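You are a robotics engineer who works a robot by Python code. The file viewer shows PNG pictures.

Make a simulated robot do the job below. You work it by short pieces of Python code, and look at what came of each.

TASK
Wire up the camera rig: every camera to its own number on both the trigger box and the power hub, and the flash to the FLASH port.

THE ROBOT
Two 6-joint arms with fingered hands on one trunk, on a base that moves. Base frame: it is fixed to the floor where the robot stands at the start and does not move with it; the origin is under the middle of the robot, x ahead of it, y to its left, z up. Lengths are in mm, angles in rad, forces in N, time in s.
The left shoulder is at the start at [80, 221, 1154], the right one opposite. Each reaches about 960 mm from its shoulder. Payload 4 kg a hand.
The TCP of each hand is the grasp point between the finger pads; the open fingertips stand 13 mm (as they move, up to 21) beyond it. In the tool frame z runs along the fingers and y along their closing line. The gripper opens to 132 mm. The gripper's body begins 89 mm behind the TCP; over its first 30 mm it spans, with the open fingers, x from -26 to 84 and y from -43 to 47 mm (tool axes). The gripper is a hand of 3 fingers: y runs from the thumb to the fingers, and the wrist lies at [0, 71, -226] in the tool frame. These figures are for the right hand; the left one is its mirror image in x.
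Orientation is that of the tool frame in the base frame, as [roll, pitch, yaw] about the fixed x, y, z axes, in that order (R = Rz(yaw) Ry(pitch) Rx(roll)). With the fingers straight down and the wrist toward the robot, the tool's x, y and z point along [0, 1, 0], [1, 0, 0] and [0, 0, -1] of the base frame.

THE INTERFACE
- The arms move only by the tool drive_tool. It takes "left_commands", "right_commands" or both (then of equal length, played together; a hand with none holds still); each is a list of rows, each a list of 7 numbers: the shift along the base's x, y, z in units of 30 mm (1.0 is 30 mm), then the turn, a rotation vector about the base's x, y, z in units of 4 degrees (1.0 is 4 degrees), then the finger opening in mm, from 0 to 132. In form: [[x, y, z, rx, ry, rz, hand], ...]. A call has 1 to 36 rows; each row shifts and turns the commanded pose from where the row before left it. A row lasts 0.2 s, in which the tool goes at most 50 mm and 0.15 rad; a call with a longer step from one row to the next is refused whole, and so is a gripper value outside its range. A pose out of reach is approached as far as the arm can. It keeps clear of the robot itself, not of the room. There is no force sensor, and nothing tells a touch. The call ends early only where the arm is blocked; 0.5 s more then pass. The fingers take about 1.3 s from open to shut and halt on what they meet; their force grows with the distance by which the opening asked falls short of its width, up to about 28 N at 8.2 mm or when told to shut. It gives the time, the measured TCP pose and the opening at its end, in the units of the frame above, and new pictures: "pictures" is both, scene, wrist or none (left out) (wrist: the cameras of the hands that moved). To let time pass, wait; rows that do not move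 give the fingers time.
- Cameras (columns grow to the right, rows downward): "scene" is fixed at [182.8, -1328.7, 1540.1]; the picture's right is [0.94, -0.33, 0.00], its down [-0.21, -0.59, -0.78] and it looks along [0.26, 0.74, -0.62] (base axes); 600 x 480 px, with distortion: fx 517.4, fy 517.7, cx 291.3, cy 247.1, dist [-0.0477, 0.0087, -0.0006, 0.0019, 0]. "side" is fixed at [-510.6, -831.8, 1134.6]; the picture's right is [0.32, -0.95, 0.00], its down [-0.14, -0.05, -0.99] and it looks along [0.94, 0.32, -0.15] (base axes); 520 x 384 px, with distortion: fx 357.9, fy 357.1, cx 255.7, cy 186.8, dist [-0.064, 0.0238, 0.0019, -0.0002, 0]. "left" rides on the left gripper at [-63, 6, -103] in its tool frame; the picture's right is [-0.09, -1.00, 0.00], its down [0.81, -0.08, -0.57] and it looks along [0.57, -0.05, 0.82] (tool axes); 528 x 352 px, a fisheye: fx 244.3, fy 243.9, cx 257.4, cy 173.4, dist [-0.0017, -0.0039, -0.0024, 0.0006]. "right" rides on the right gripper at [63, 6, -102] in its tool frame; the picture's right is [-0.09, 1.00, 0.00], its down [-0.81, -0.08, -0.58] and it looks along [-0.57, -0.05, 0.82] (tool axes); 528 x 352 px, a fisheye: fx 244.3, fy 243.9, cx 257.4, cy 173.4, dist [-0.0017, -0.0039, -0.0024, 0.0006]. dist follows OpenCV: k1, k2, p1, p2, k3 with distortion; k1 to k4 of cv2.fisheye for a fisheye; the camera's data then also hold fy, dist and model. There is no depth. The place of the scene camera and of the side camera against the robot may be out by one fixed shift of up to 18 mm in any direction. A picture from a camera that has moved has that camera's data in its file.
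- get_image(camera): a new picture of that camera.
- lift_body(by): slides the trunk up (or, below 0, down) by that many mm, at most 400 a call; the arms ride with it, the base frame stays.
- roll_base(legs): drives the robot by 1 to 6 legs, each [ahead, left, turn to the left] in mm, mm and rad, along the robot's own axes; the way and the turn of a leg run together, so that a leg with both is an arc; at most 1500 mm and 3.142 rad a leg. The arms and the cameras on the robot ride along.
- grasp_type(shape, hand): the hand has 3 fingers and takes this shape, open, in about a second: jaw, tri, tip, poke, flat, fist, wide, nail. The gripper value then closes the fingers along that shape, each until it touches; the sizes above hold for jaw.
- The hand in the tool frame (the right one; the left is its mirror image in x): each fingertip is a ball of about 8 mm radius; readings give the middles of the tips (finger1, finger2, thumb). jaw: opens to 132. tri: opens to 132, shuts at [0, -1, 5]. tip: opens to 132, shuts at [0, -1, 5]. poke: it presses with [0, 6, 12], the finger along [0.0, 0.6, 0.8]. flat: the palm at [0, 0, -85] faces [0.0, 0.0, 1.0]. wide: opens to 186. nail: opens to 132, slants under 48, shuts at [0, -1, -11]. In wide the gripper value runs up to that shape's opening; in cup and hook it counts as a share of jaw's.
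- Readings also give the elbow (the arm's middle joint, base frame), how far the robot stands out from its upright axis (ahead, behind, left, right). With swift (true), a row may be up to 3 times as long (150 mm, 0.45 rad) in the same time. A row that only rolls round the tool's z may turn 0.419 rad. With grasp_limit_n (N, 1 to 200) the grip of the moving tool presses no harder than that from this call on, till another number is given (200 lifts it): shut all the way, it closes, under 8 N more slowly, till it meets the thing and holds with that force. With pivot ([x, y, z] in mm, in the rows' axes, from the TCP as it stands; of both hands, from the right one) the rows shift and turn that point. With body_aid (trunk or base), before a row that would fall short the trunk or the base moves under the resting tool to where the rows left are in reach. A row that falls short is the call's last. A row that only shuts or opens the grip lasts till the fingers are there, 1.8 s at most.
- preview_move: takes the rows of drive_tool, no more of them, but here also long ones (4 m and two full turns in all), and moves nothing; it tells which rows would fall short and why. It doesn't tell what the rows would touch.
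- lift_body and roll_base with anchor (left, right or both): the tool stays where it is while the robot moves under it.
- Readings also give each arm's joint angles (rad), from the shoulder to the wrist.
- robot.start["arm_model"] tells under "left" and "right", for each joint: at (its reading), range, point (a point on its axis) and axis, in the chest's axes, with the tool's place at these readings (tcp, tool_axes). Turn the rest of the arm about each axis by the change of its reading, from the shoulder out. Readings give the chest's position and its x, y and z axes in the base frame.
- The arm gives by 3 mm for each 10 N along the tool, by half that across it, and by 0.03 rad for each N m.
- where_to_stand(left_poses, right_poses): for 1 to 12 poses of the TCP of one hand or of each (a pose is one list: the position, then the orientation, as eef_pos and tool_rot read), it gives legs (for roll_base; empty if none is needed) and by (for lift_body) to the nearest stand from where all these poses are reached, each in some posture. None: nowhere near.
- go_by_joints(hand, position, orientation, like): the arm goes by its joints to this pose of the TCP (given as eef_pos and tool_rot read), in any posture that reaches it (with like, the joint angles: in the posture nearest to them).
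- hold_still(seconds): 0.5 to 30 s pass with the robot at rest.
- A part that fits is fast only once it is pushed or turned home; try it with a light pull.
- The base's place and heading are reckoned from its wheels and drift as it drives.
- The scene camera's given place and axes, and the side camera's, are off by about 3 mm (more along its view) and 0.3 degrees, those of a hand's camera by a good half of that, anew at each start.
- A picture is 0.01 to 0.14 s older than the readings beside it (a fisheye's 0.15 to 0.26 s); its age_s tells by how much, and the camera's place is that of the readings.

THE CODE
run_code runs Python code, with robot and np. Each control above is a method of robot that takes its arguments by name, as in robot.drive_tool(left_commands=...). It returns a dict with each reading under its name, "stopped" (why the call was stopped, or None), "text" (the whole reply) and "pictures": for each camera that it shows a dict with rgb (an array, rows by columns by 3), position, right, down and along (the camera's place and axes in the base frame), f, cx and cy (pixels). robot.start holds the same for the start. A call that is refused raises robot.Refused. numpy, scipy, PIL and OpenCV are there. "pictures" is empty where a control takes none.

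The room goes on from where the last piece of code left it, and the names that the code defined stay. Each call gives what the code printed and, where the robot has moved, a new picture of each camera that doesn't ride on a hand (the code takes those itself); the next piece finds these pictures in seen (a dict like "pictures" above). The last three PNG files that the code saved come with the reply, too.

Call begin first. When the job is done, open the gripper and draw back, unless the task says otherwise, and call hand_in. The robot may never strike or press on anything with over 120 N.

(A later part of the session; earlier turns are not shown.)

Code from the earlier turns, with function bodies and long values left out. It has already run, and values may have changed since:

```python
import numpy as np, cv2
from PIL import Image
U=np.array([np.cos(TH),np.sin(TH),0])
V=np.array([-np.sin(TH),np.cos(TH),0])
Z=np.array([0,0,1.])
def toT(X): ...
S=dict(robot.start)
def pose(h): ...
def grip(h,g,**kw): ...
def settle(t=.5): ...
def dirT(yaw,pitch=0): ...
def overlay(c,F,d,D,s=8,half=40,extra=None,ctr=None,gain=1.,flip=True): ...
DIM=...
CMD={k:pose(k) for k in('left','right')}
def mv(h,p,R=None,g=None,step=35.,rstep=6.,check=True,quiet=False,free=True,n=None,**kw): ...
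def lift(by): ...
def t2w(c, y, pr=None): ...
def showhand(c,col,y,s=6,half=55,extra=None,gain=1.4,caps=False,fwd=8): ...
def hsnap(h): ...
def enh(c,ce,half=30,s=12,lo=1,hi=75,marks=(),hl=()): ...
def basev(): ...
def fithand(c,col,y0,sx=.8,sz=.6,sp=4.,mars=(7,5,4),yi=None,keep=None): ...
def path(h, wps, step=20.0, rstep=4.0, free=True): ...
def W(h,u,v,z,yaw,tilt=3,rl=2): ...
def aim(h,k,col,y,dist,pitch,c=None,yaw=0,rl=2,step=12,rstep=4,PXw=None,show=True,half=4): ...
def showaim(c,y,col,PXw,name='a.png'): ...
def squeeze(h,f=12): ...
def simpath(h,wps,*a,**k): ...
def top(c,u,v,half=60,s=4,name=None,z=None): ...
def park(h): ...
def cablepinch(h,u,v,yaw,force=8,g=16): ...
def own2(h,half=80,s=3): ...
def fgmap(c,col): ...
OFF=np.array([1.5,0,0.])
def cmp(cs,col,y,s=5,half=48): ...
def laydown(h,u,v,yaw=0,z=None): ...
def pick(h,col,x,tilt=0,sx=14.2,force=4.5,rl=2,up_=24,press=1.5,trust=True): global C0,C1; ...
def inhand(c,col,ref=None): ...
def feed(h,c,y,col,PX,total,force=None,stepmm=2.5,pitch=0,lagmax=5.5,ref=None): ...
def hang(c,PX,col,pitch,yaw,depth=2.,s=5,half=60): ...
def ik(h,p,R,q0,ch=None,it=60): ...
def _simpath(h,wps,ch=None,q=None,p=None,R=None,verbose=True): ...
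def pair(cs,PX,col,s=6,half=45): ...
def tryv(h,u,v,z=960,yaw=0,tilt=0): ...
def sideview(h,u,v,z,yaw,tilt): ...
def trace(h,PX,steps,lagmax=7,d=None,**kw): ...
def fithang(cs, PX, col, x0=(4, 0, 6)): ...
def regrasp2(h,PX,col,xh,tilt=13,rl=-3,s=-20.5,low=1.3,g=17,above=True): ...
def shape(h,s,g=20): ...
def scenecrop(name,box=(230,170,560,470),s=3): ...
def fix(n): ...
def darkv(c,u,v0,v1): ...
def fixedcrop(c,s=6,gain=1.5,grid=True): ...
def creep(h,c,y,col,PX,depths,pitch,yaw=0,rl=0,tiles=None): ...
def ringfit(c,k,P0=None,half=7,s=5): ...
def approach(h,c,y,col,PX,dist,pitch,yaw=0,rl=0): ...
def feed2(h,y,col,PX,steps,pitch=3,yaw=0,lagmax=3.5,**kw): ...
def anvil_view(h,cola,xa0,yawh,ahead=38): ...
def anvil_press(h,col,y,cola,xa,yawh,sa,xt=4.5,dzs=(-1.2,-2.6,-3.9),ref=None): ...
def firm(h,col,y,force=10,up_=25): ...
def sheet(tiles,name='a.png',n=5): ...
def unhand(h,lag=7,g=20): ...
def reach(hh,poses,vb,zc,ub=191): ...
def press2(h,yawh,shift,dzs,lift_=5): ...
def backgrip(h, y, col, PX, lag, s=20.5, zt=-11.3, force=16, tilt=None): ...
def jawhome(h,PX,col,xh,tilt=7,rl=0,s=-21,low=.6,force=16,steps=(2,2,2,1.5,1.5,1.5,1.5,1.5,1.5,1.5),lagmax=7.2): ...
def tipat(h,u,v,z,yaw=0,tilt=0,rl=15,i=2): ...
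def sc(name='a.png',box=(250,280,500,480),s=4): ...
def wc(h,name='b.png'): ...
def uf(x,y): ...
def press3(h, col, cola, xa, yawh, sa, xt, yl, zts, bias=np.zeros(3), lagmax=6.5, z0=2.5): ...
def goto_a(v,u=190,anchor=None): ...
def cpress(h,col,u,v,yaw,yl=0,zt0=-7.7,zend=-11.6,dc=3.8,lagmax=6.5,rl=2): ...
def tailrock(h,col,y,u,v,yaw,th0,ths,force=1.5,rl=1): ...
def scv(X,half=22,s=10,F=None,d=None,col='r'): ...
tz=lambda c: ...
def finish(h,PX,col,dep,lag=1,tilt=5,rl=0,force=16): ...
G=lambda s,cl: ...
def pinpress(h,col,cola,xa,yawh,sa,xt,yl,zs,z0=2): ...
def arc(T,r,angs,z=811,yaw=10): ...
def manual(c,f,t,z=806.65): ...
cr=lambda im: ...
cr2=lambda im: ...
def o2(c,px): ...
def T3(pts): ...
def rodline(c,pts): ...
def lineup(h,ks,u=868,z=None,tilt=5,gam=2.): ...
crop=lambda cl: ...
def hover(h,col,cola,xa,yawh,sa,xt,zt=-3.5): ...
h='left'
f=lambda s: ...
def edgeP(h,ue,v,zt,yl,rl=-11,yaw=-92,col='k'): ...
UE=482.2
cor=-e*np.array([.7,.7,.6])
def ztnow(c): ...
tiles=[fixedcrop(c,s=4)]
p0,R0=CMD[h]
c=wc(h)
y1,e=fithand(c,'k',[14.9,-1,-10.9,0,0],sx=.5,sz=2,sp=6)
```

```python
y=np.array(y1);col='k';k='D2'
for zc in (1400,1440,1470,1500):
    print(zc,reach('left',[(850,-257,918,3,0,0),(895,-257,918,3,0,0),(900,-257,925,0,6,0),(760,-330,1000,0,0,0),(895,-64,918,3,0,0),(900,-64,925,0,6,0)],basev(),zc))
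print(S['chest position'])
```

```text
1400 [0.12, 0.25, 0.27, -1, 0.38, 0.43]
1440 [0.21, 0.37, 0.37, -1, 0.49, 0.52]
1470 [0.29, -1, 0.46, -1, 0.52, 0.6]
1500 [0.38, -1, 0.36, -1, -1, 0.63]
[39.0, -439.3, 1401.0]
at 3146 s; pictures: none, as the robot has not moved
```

```python
lift(60);print(toT(pose('left')[0]),S['chest position'],S[h+'_finger_gap'])
for wps in ([W(h,660,-420,985,-35,0,0),W(h,760,-350,985,-5,0,0),W(h,820,-270,950,2,0,0),W(h,850,-257,920,3,0,0),W(h,895,-257,918,3,0,0)],):
    print(simpath(h,wps,verbose=True))
```

```text
[ 560.81 -431.58  938.7 ] [39.7, -438.9, 1458.6] 7.7
[ 660. -420.  985.] [-0.71  0.26  1.73 -0.76 -1.96 -1.78] margin 0.05 err 0.000
[ 760. -350.  985.] [-0.46  0.47  1.41 -0.73 -2.01 -1.49] margin 0.00 err 0.046
[ 820. -270.  950.] [-0.29  0.56  1.16 -0.7  -1.9  -1.42] margin 0.00 err 0.046
[ 850. -257.  920.] [-0.26  0.66  0.9  -0.67 -1.76 -1.33] margin 0.00 err 0.046
[ 895. -257.  918.] [-0.24  0.93  0.39 -0.66 -1.56 -1.19] margin 0.00 err 0.046
(array([-0.24,  0.93,  0.  ,  0.39, -0.66, -1.56, -1.19]), np.float64(0.0), np.float64(0.046398981953946546))
at 3148 s; pictures: scene, side
```

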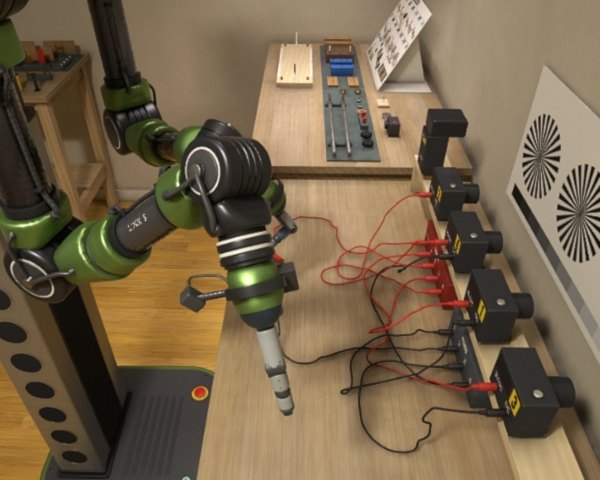

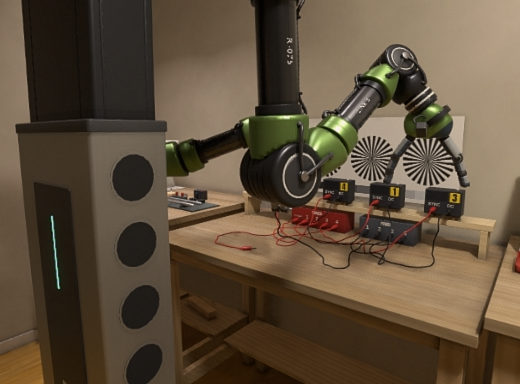

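```python
wps=[W(h,660,-430,960,-35,6,0),W(h,750,-390,970,-8,10,0),W(h,780,-330,955,0,6,0)]
print(simpath(h,wps,verbose=True))
path(h,wps,step=14,rstep=3);settle();c=wc(h);print(S[h+'_finger_gap'])
y1,e=fithand(c,'k',y,sx=.5,sz=1,sp=4);print(y1,e)
Image.fromarray(np.hstack([fixedcrop(c,s=4),cv2.resize(showhand(c,'k',y1,s=4,half=60,gain=1.7),(480,480))])).save('a.png')
```

```text
[ 660. -430.  960.] [-0.74  0.2   1.74 -0.74 -1.85 -1.65] margin 0.16 err 0.000
[ 750. -390.  970.] [-0.58  0.38  1.5  -0.76 -1.95 -1.34] margin 0.05 err 0.000
[ 780. -330.  955.] [-0.43  0.44  1.37 -0.73 -1.96 -1.33] margin 0.05 err 0.000
(array([-0.43,  0.44,  0.  ,  1.37, -0.73, -1.96, -1.33]), np.float64(0.05073239675287633), np.float64(2.0634931227182767e-05))
path end [ 779.74 -330.49  955.4 ] gap 7.7 t 3153.9
7.7
[15.61 -0.78 -9.57 -2.15 -1.4 ] 0.4061112227252501
at 3154 s; pictures: scene, side, b.png, a.png
```

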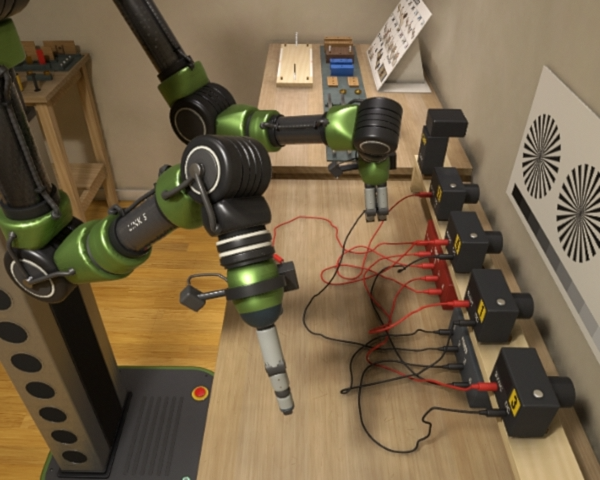

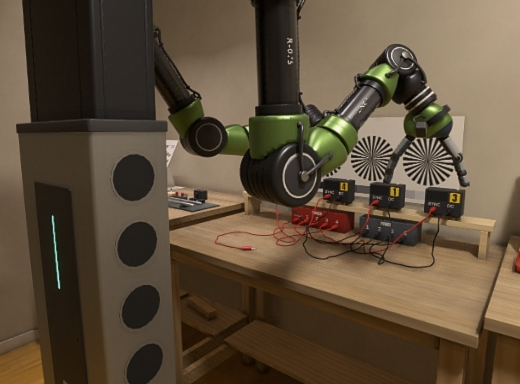

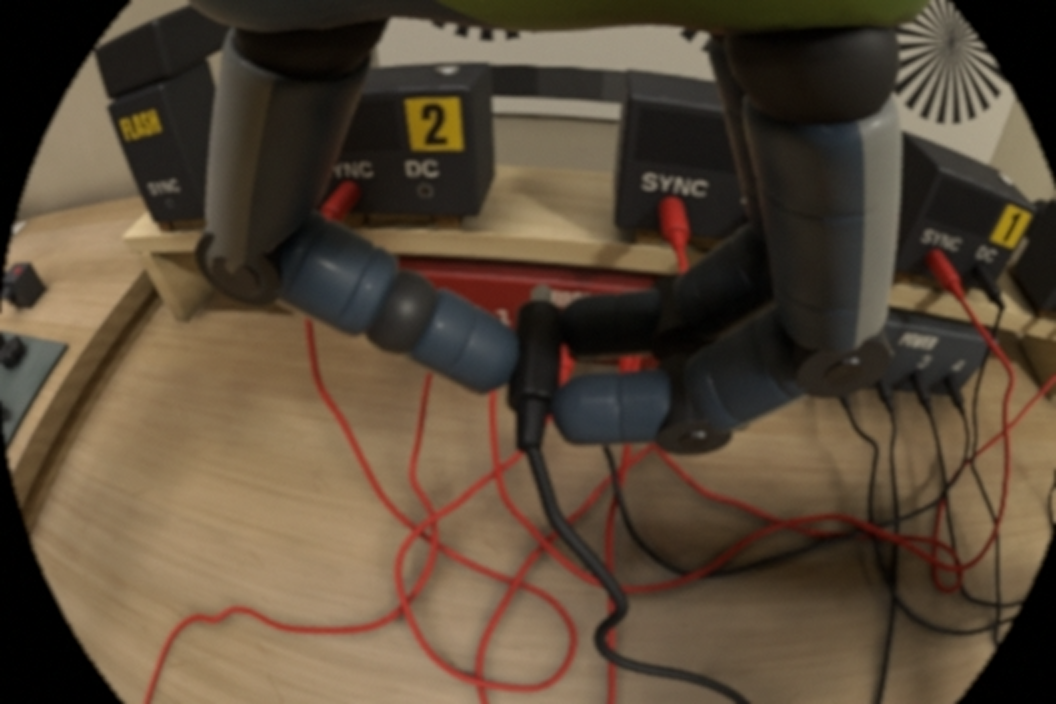

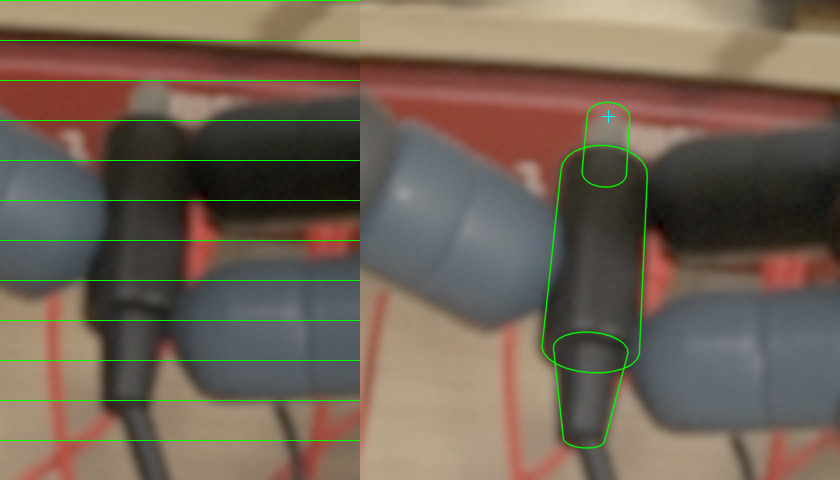

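```python
y=np.array([14.7,-.8,-10.2,-2.6,0.])
c,PX=aim(h,k,col,y,55,0,rl=0,half=8)
c,PX=aim(h,k,col,y,40,0,c=c,rl=0,half=6)
c,PX=aim(h,k,col,y,26,0,c=c,rl=0)
showaim(c,y,col,PX);wc(h);print(OFF)
```

```text
port D2 [ 918.9  -257.12  929.66] score 0.91 shift [1.65 0.25 1.16]
  tip to port: along 57.9, left -0.3, up -0.2 gap 7.7
port D2 [ 920.34 -257.16  929.82] score 0.91 shift [2.1  0.06 1.32]
  tip to port: along 41.8, left -0.3, up 1.6 gap 7.7
port D2 [ 920.09 -256.56  928.83] score 0.85 shift [0.59 0.62 0.33]
  tip to port: along 26.8, left 0.7, up 1.4 gap 7.7
[ 1.01 -4.89  0.  ]
at 3160 s; pictures: scene, side, a.png, b.png
```

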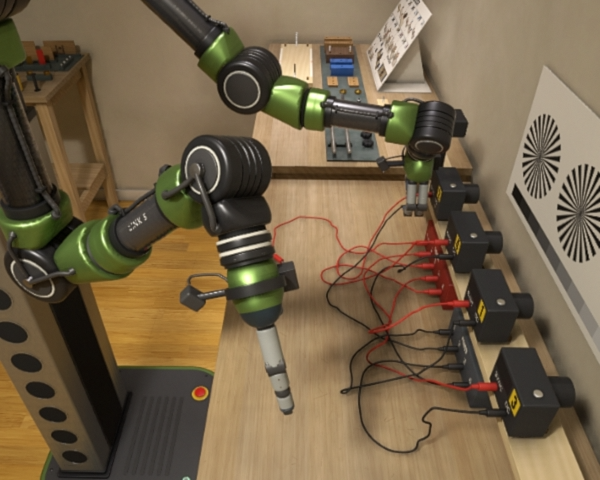

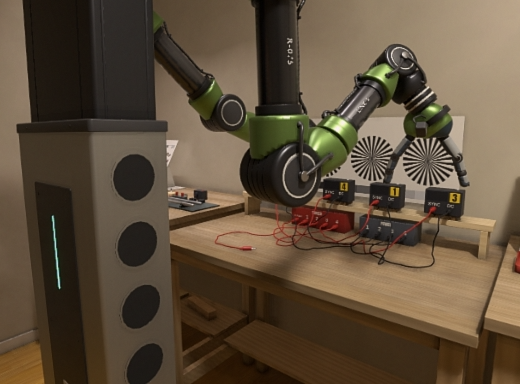

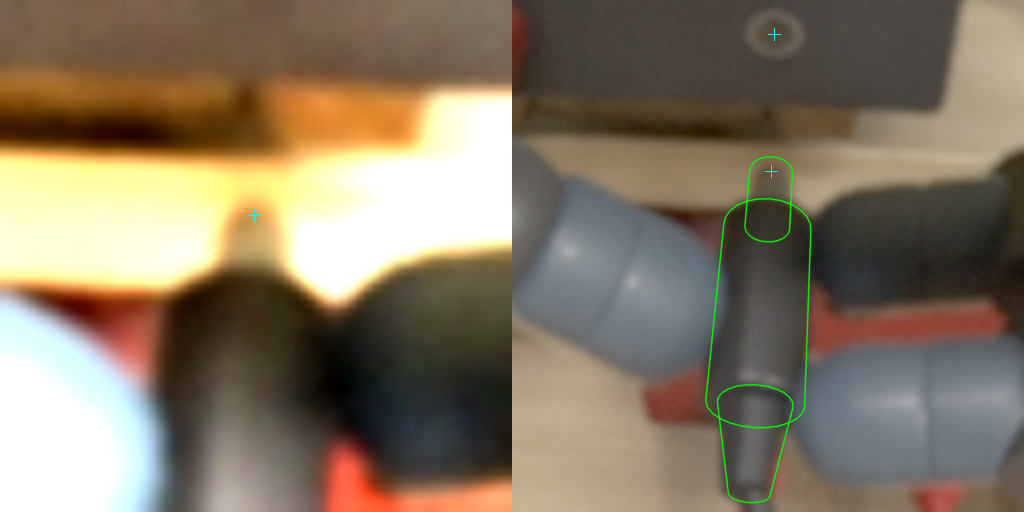

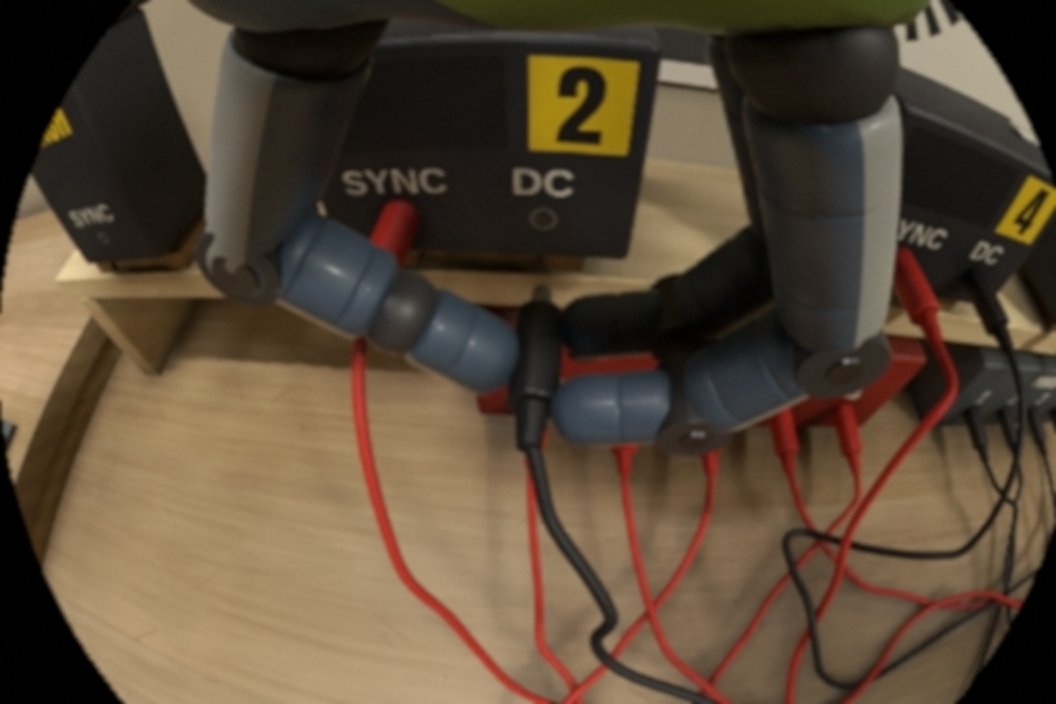

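```python
c,PX=aim(h,k,col,y,14,0,c=c,rl=0)
t1=showhand(c,col,y,s=4,half=64,gain=1.7,extra=[PX],fwd=14)
c,PX=aim(h,k,col,y,8,0,c=c,rl=0)
showaim(c,y,col,PX);wc(h);print(OFF)
```

```text
port D2 [ 920.71 -257.57  928.92] score 0.74 shift [ 0.86 -0.76  0.42]
  tip to port: along 14.7, left 0.1, up 0.2 gap 7.7
port D2 [ 920.93 -256.84  928.76] score 0.79 shift [0.56 0.43 0.26]
  tip to port: along 7.6, left 0.2, up 0.4 gap 7.7
[ 1.86 -5.09  0.  ]
at 3163 s; pictures: scene, side, a.png, b.png
```

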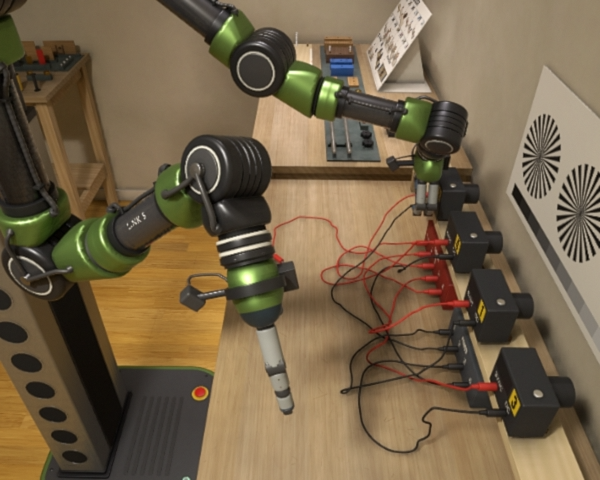

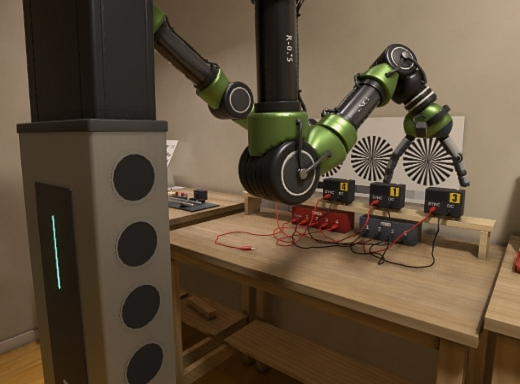

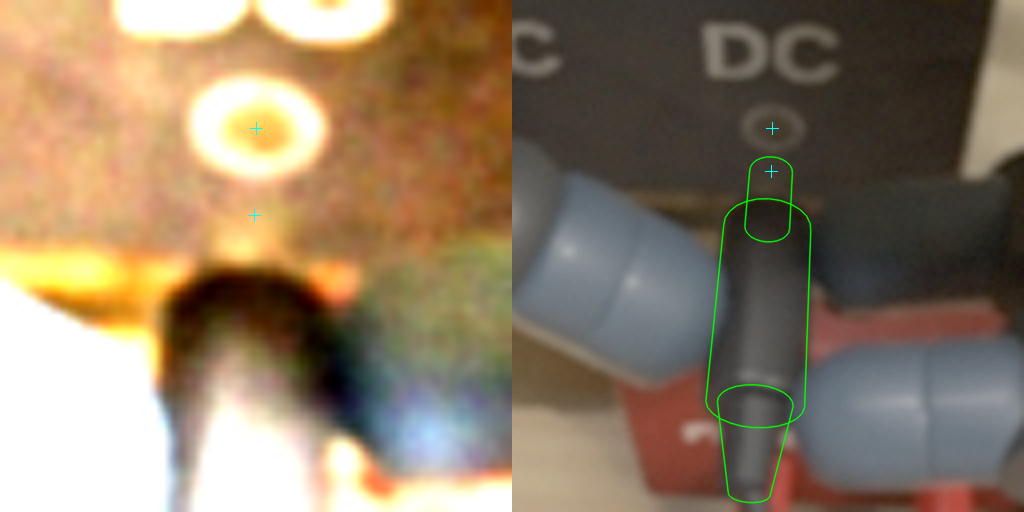

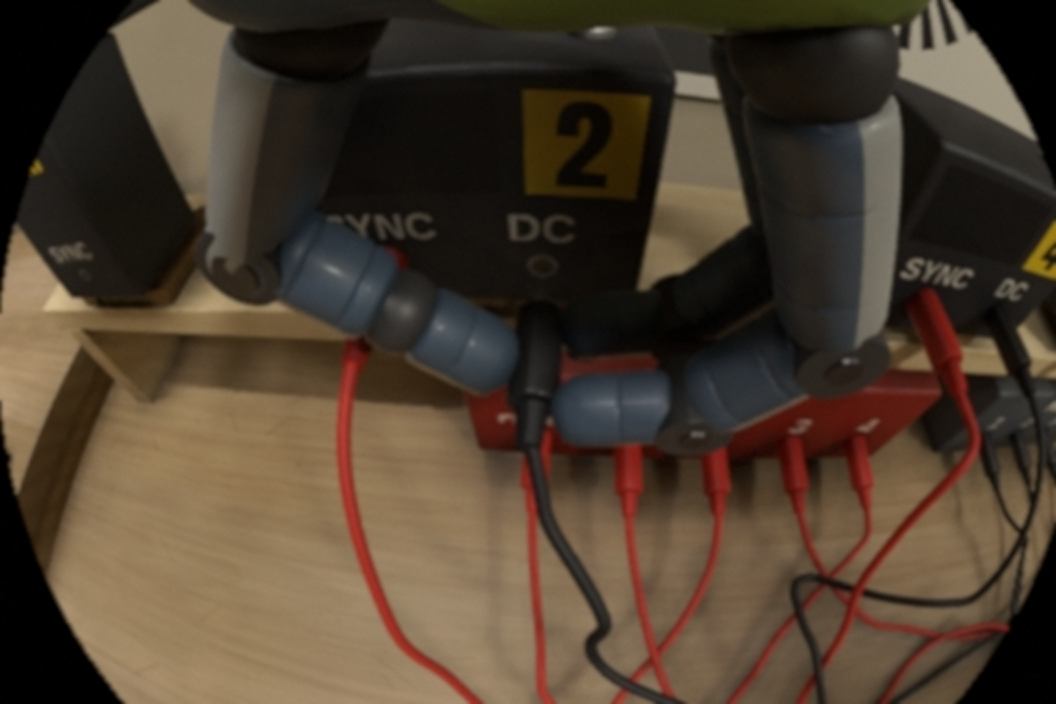

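```python
y[1]=-1.05
c,t0=approach(h,c,y,col,PX,2.5,0)
F,d=t2w(c,y);print(toT(F+d*9.5-PX))
c,tl=feed2(h,y,col,PX,[2,2,2,1.5],pitch=0,lagmax=2.6)
Image.fromarray(np.hstack([t0]+tl)).save('a.png')
```

```text
[-2.48 -0.04  1.13]
  tip-port [-1.3 -0.4 -0.1] lag [0.4 0.4 0.4] gap 7.7
  tip-port [-0.1 -0.8  0.4] lag [ 1.3  0.8 -0. ] gap 7.6
  tip-port [ 2.4 -0.4  1. ] lag [ 0.8  0.4 -0.7] gap 7.6
  tip-port [ 3.7 -1.2 -1.2] lag [1.  1.2 1.5] gap 8.1
at 3170 s; pictures: scene, side, a.png
```

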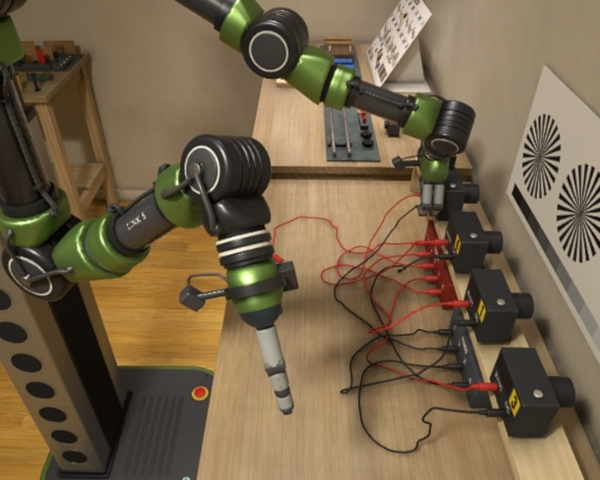

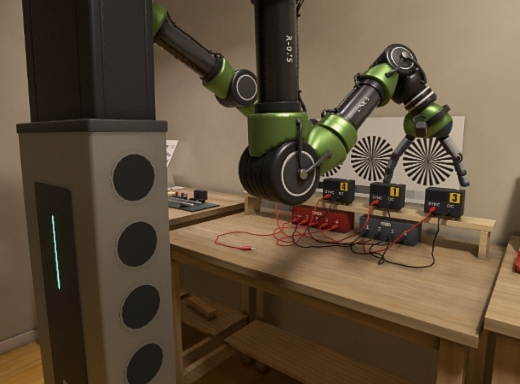

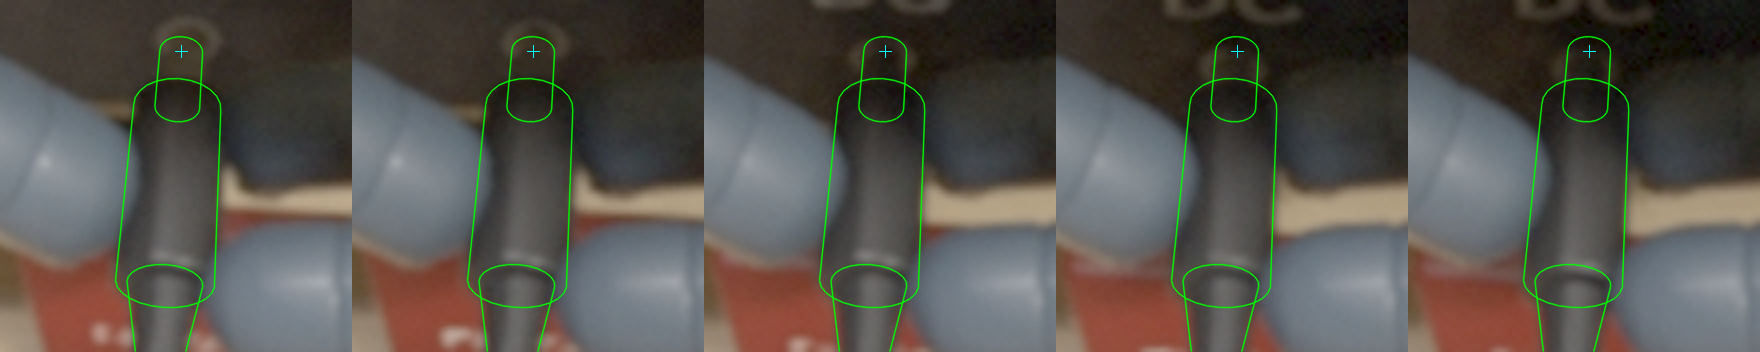

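```python
c=hsnap(h);F,d=t2w(c,y)
y2,e=fithand(c,col,y,sx=2,sz=1.5,sp=6);print(y2,e)
Image.fromarray(np.hstack([enh(c,F+d*6,s=8,half=32,marks=[PX]),cv2.resize(fixedcrop(c,s=4,gain=2.2),(384,512)),showhand(c,col,y2,s=4,half=64,gain=2.2,extra=[PX],fwd=14)])).save('a.png')
```

```text
[ 14.74  -2.13 -13.62  -5.14 -11.19] 0.3536263812963587
at 3170 s; pictures: a.png
```

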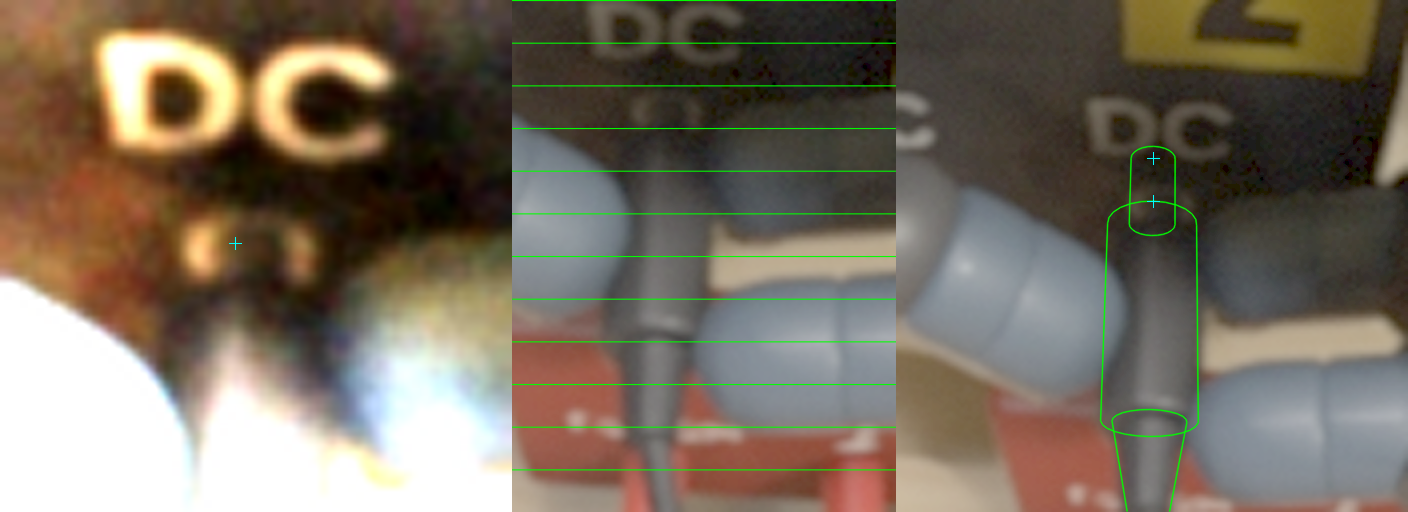

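```python
grip(h,0,grasp_limit_n=8.5);c=hsnap(h);tiles=[fixedcrop(c,s=4,gain=2.4)];print(S[h+'_finger_gap'])
for i in range(3):
    c,tl=feed2(h,y,col,PX,[1.2],pitch=0,lagmax=3);tiles.append(fixedcrop(c,s=4,gain=2.4))
    if toT(CMD[h][0]-c['tcp'])[0]>2.8: break
Image.fromarray(np.hstack(tiles)).save('a.png')
```

```text
8.0
  tip-port [ 5.8 -0.5  0.3] lag [0.1 0.5 0. ] gap 8.2
  tip-port [ 6.4 -1.  -0.2] lag [0.7 1.  0.4] gap 8.2
  tip-port [ 6.4 -1.  -0.2] lag [1.9 1.  0.5] gap 8.2
at 3174 s; pictures: scene, side, a.png
```

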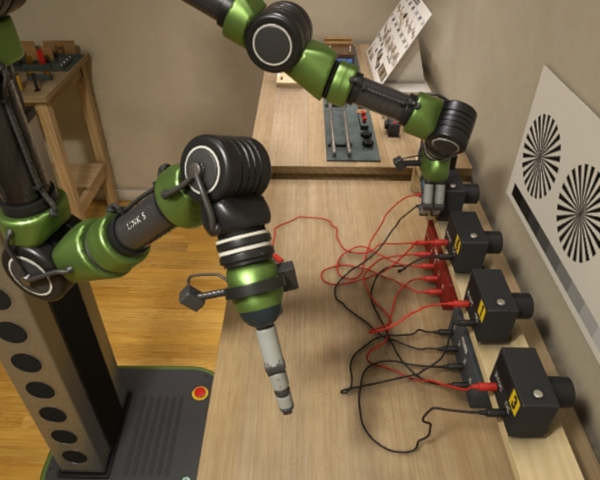

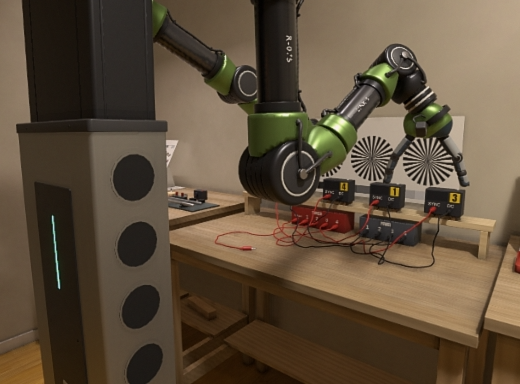

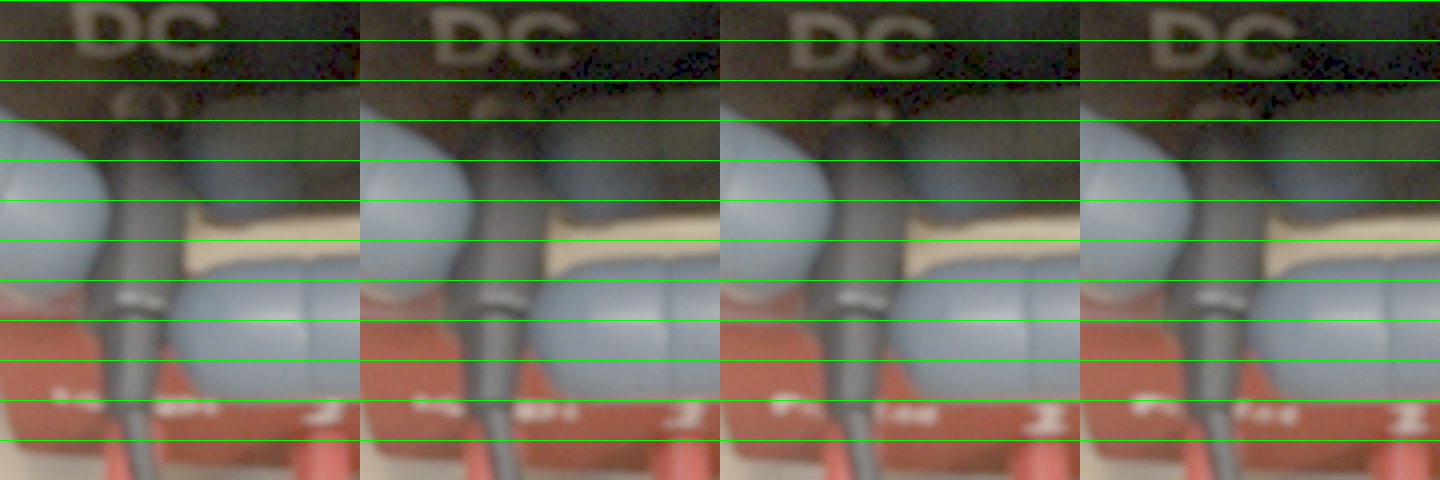

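```python
xh,t=finish(h,PX,col,4.5,1.9)
print(xh)
c=wc(h)
Image.fromarray(np.hstack([t,overlay(c,None,None,DIM[col],s=5,half=44,gain=2.4,ctr=PX-U*14)])).save('a.png')
```

```text
path end [ 878.32 -258.82  957.9 ] gap 20.7 t 3177.8
hang depth,yaw,pitch,dv,dz [ 8.41  2.13 13.08 -0.28 -0.35] 0.43
[ 8.41  2.13 13.08 -0.28 -0.35]
at 3182 s; pictures: scene, side, b.png, a.png
```

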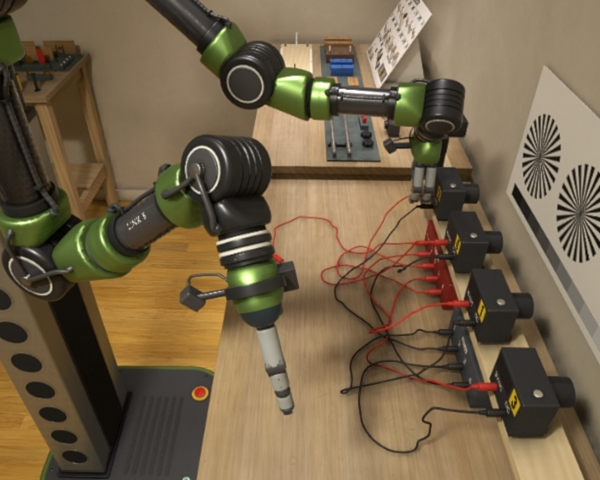

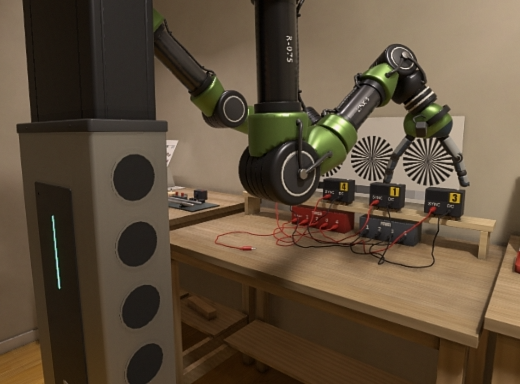

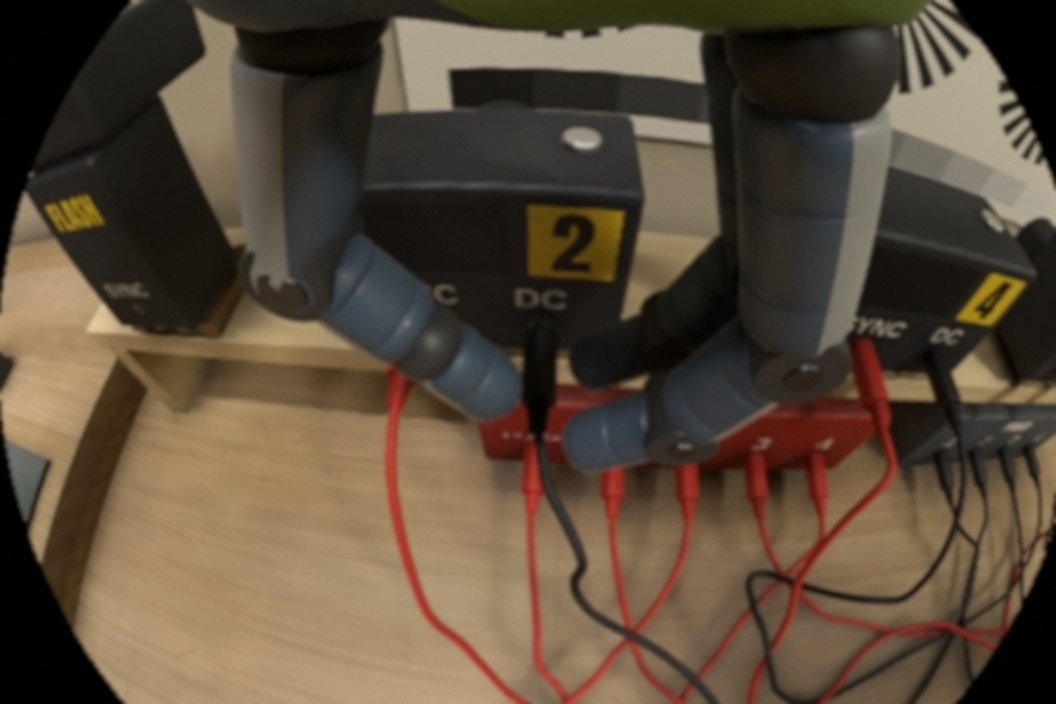

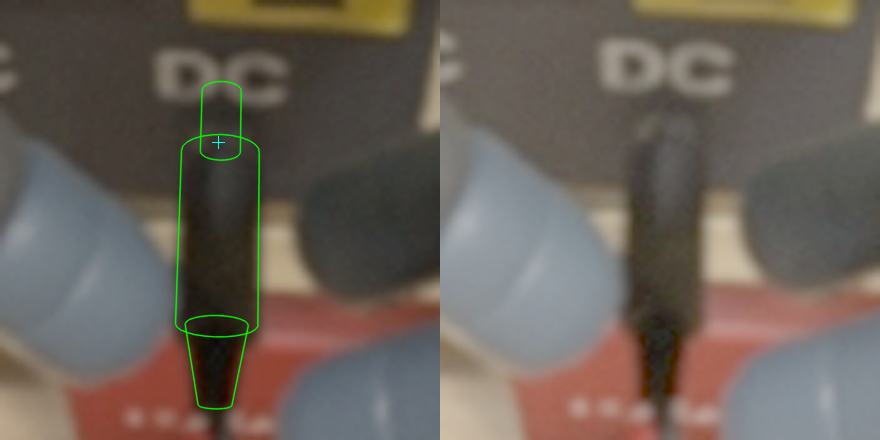

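```python
lag,tl=jawhome(h,PX,col,[5,0,4],tilt=5,low=.3)
Image.fromarray(np.hstack(tl)).save('a.png')
```

```text
path end [ 894.46 -256.28  931.8 ] gap 19.9 t 3183.4
  regrasp err [ 0.89 -0.18  0.04] cmd-pose [ 0.26 -0.54  0.42]
  gap 7.2 [[-12.3, 12.5, 5.3], [12.5, 12.0, 5.2], [-0.2, -10.1, 3.5]]
  cmd -22.7 tcp -23.8 lag [ 1.2 -1.1  1.7] gap 7.2
  cmd -20.7 tcp -23.5 lag [ 2.8 -0.7  1.9] gap 7.2
  cmd -18.7 tcp -24.8 lag [ 6.2 -1.4  1.2] gap 7.2
  cmd -17.2 tcp -22.7 lag [5.5 0.  0.2] gap 7.2
  cmd -15.7 tcp -22.4 lag [ 6.7 -0.1  0.5] gap 7.2
  cmd -14.2 tcp -20.9 lag [ 6.8 -1.3  2.3] gap 7.1
  cmd -12.7 tcp -20.4 lag [ 7.7 -1.3  2.3] gap 7.1
  gap 7.1 [[-12.3, 12.5, 5.3], [12.5, 12.0, 5.2], [-0.2, -10.1, 3.5]]
at 3194 s; pictures: scene, side, a.png
```

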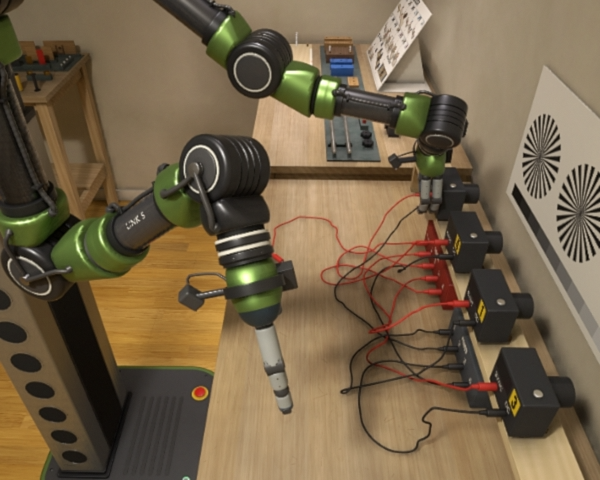

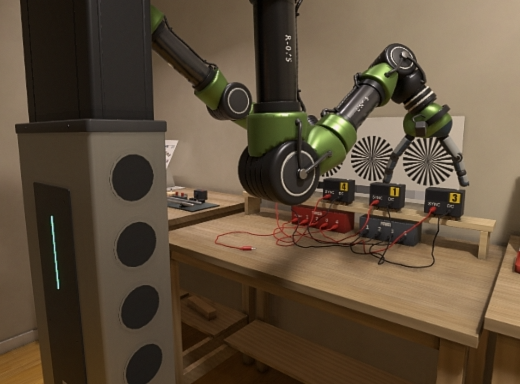

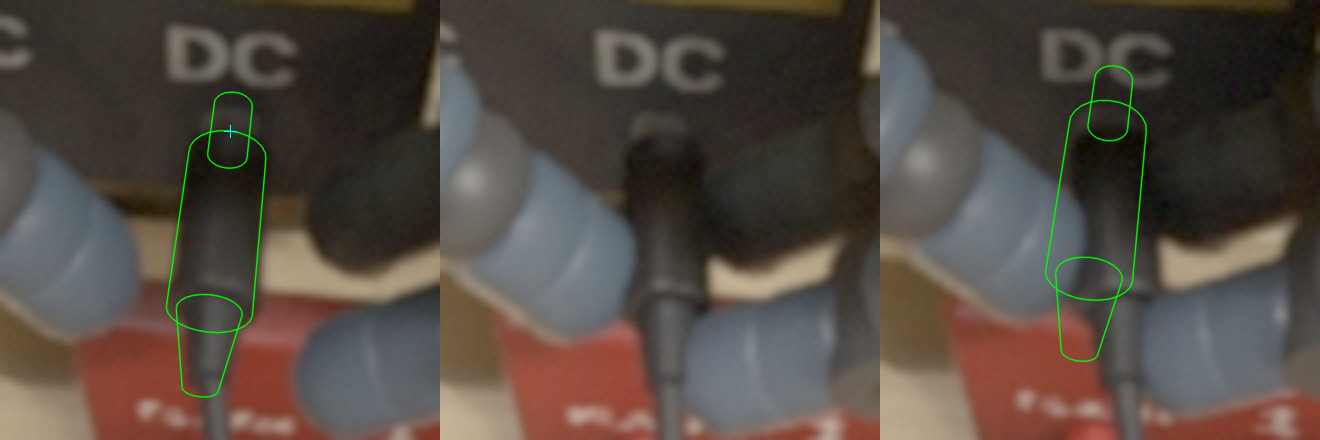

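```python
unhand(h,lag);settle();c=wc(h)
PXe,sco=PX,0
tl=[overlay(c,PX-U*4.5,U,DIM[col],s=6,half=36,gain=2.2),overlay(c,None,None,DIM[col],s=6,half=36,gain=2.4,ctr=PX-U*14)]
Image.fromarray(np.hstack(tl)).save('a.png')
```

```text
path end [ 871.42 -260.35  971.  ] gap 20.1 t 3200.4
at 3201 s; pictures: scene, side, b.png, a.png
```

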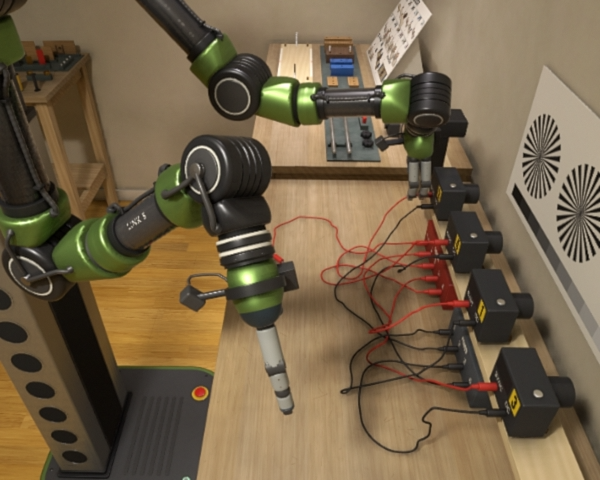

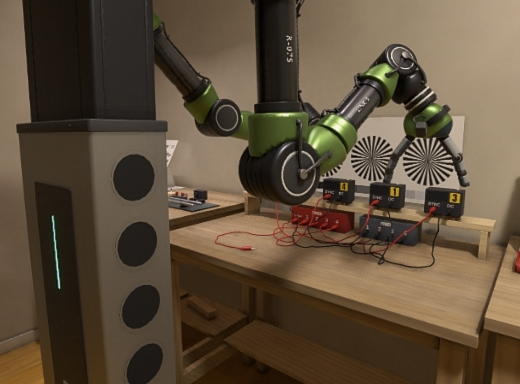

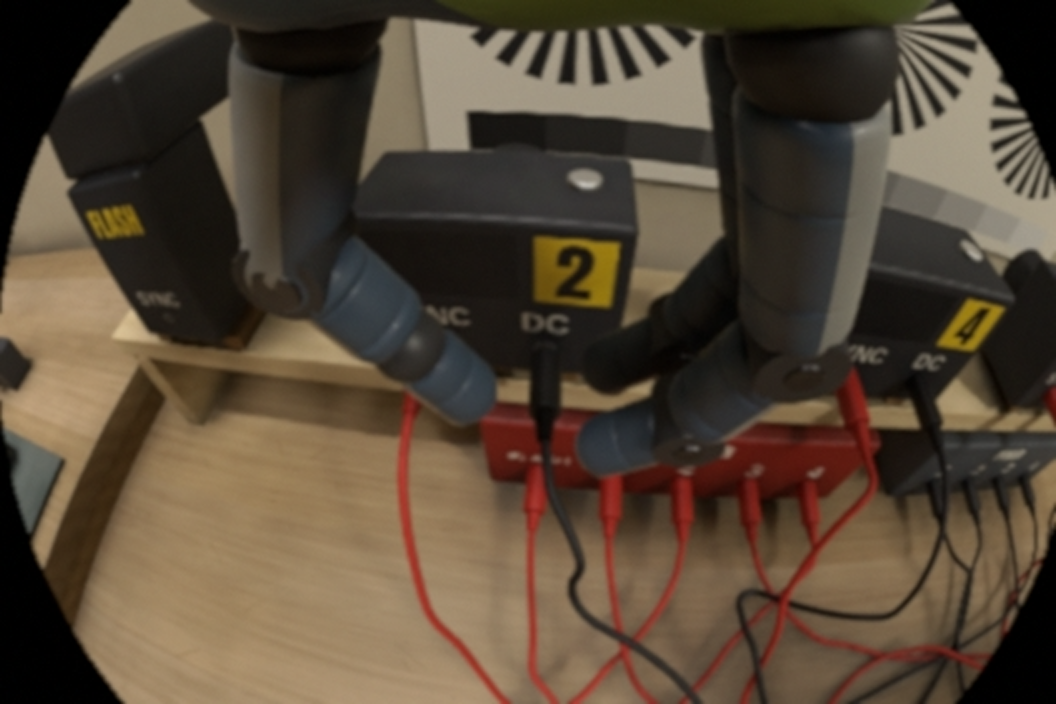

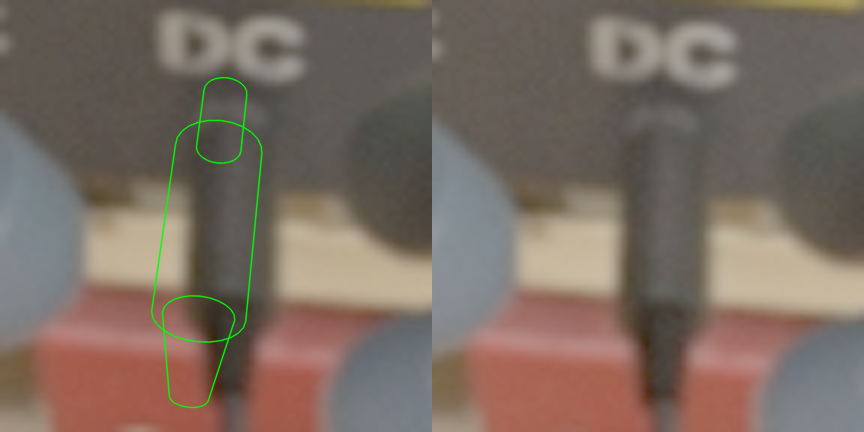

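```python
c,t0=regrasp2(h,PX+V*1.0,col,[5,0,4],tilt=5,rl=0,s=-20.5,low=.3,g=20)
squeeze(h,12);settle();c=hsnap(h)
t1=overlay(c,PX-dirT(0,3)*4.5,dirT(0,3),DIM[col],s=4,half=55,gain=2.2,ctr=PX-U*16)
print(S[h+'_finger_gap'],S[h+'_fingertips'],toT(c['tcp']-PX))
Image.fromarray(np.hstack([t0,t1,overlay(c,None,None,DIM[col],s=4,half=55,gain=2.4,ctr=PX-U*16)])).save('a.png')
```

```text
path end [ 897.   -255.64  931.8 ] gap 20.1 t 3202.8
  regrasp err [ 0.42 -0.1  -1.4 ] cmd-pose [0.28 0.67 0.44]
3.8 [[-11.9, 9.7, 6.5], [11.9, 12.4, 6.2], [-0.1, -11.6, 3.9]] [-26.41  -0.08   1.19]
at 3207 s; pictures: scene, side, a.png
```

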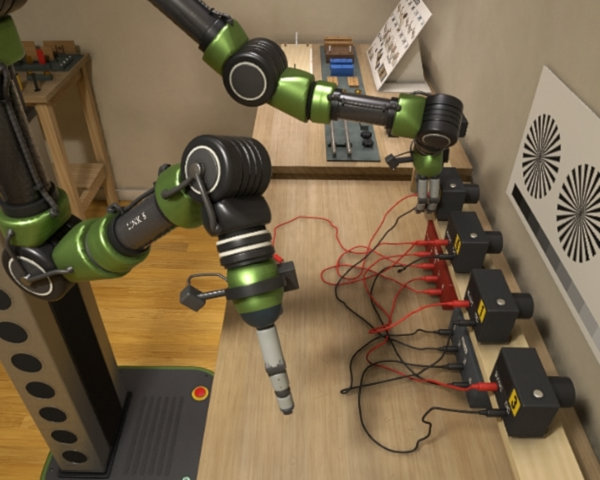

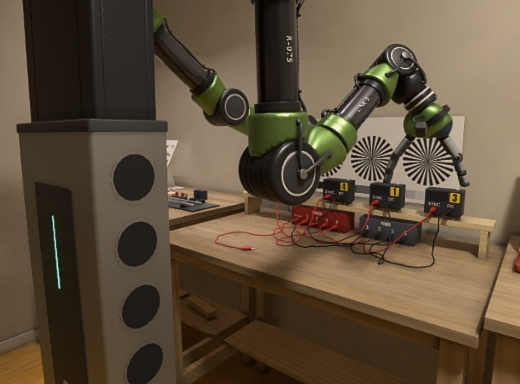

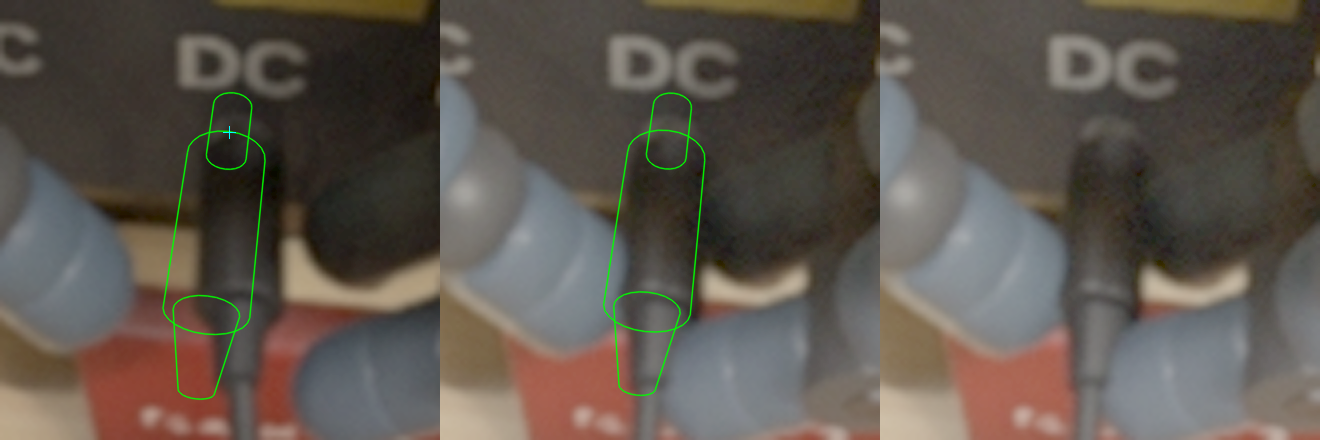

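```python
p,R=CMD[h];mv(h,p+V*1.0+Z*1.6,R,step=1.3,free=False,quiet=True,check=False)
grip(h,0,grasp_limit_n=16);settle()
def shot(dep=9.5):
    c=hsnap(h);return overlay(c,PX-U*(DIM[col]['Lp']-dep),U,DIM[col],s=4,half=55,gain=2.2,ctr=PX-U*16)
tl=[shot(5)]
lag=trace(h,PX,[2,2],lagmax=7.2);settle();tl.append(shot(5))
lag=trace(h,PX,[1.5,1.5],lagmax=7.2);settle();tl.append(shot())
Image.fromarray(np.hstack(tl)).save('a.png');print(S[h+'_fingertips'])
```

```text
cmd -22.6 tcp -24.6 lag [2.  1.3 0.3] gap 3.4
  cmd -20.6 tcp -24.9 lag [4.3 0.8 0.9] gap 3.4
  cmd -19.1 tcp -23.7 lag [4.6 0.6 1. ] gap 3.4
  cmd -17.6 tcp -23.1 lag [5.5 0.7 1.1] gap 3.4
[[-11.9, 9.7, 6.5], [11.9, 12.4, 6.2], [-0.1, -11.6, 3.9]]
at 3213 s; pictures: scene, side, a.png
```

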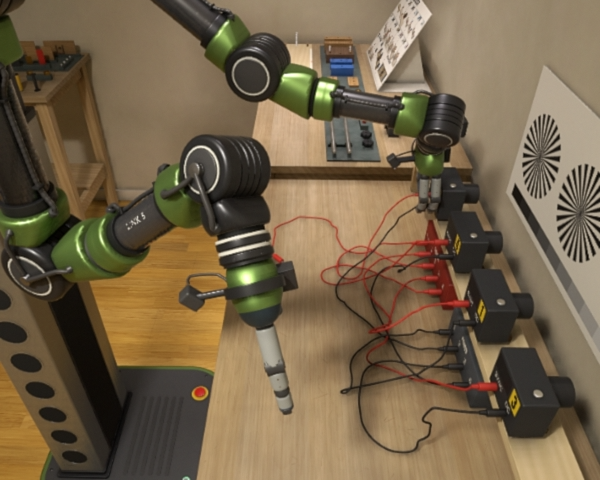

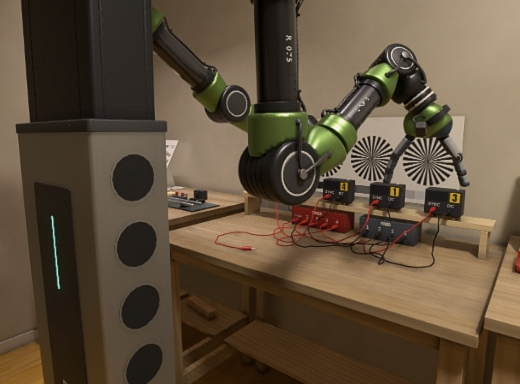

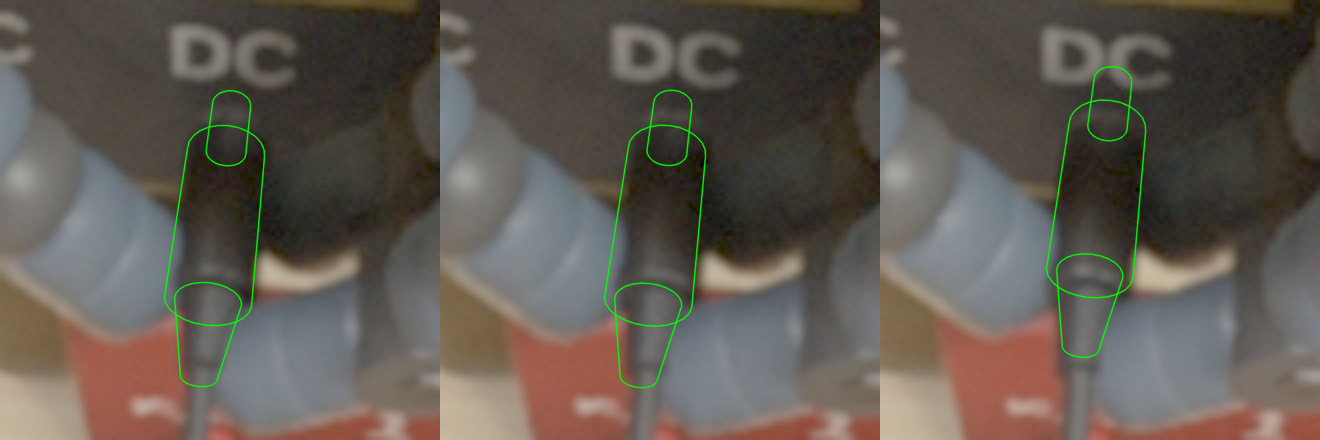

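```python
tl=[]
for i in range(3):
    lag=trace(h,PX,[1.3],lagmax=8);settle();tl.append(shot())
    if lag>7.6: break
Image.fromarray(np.hstack(tl)).save('a.png');print(S[h+'_fingertips'])
```

```text
cmd -16.3 tcp -21.2 lag [4.9 1.8 0.6] gap 3.4
  cmd -15.0 tcp -18.4 lag [3.4 2.2 1.1] gap 3.4
  cmd -13.7 tcp -18.1 lag [4.3 2.3 1.6] gap 3.4
[[-11.9, 9.7, 6.5], [11.9, 12.4, 6.2], [-0.1, -11.6, 3.9]]
at 3216 s; pictures: scene, side, a.png
```

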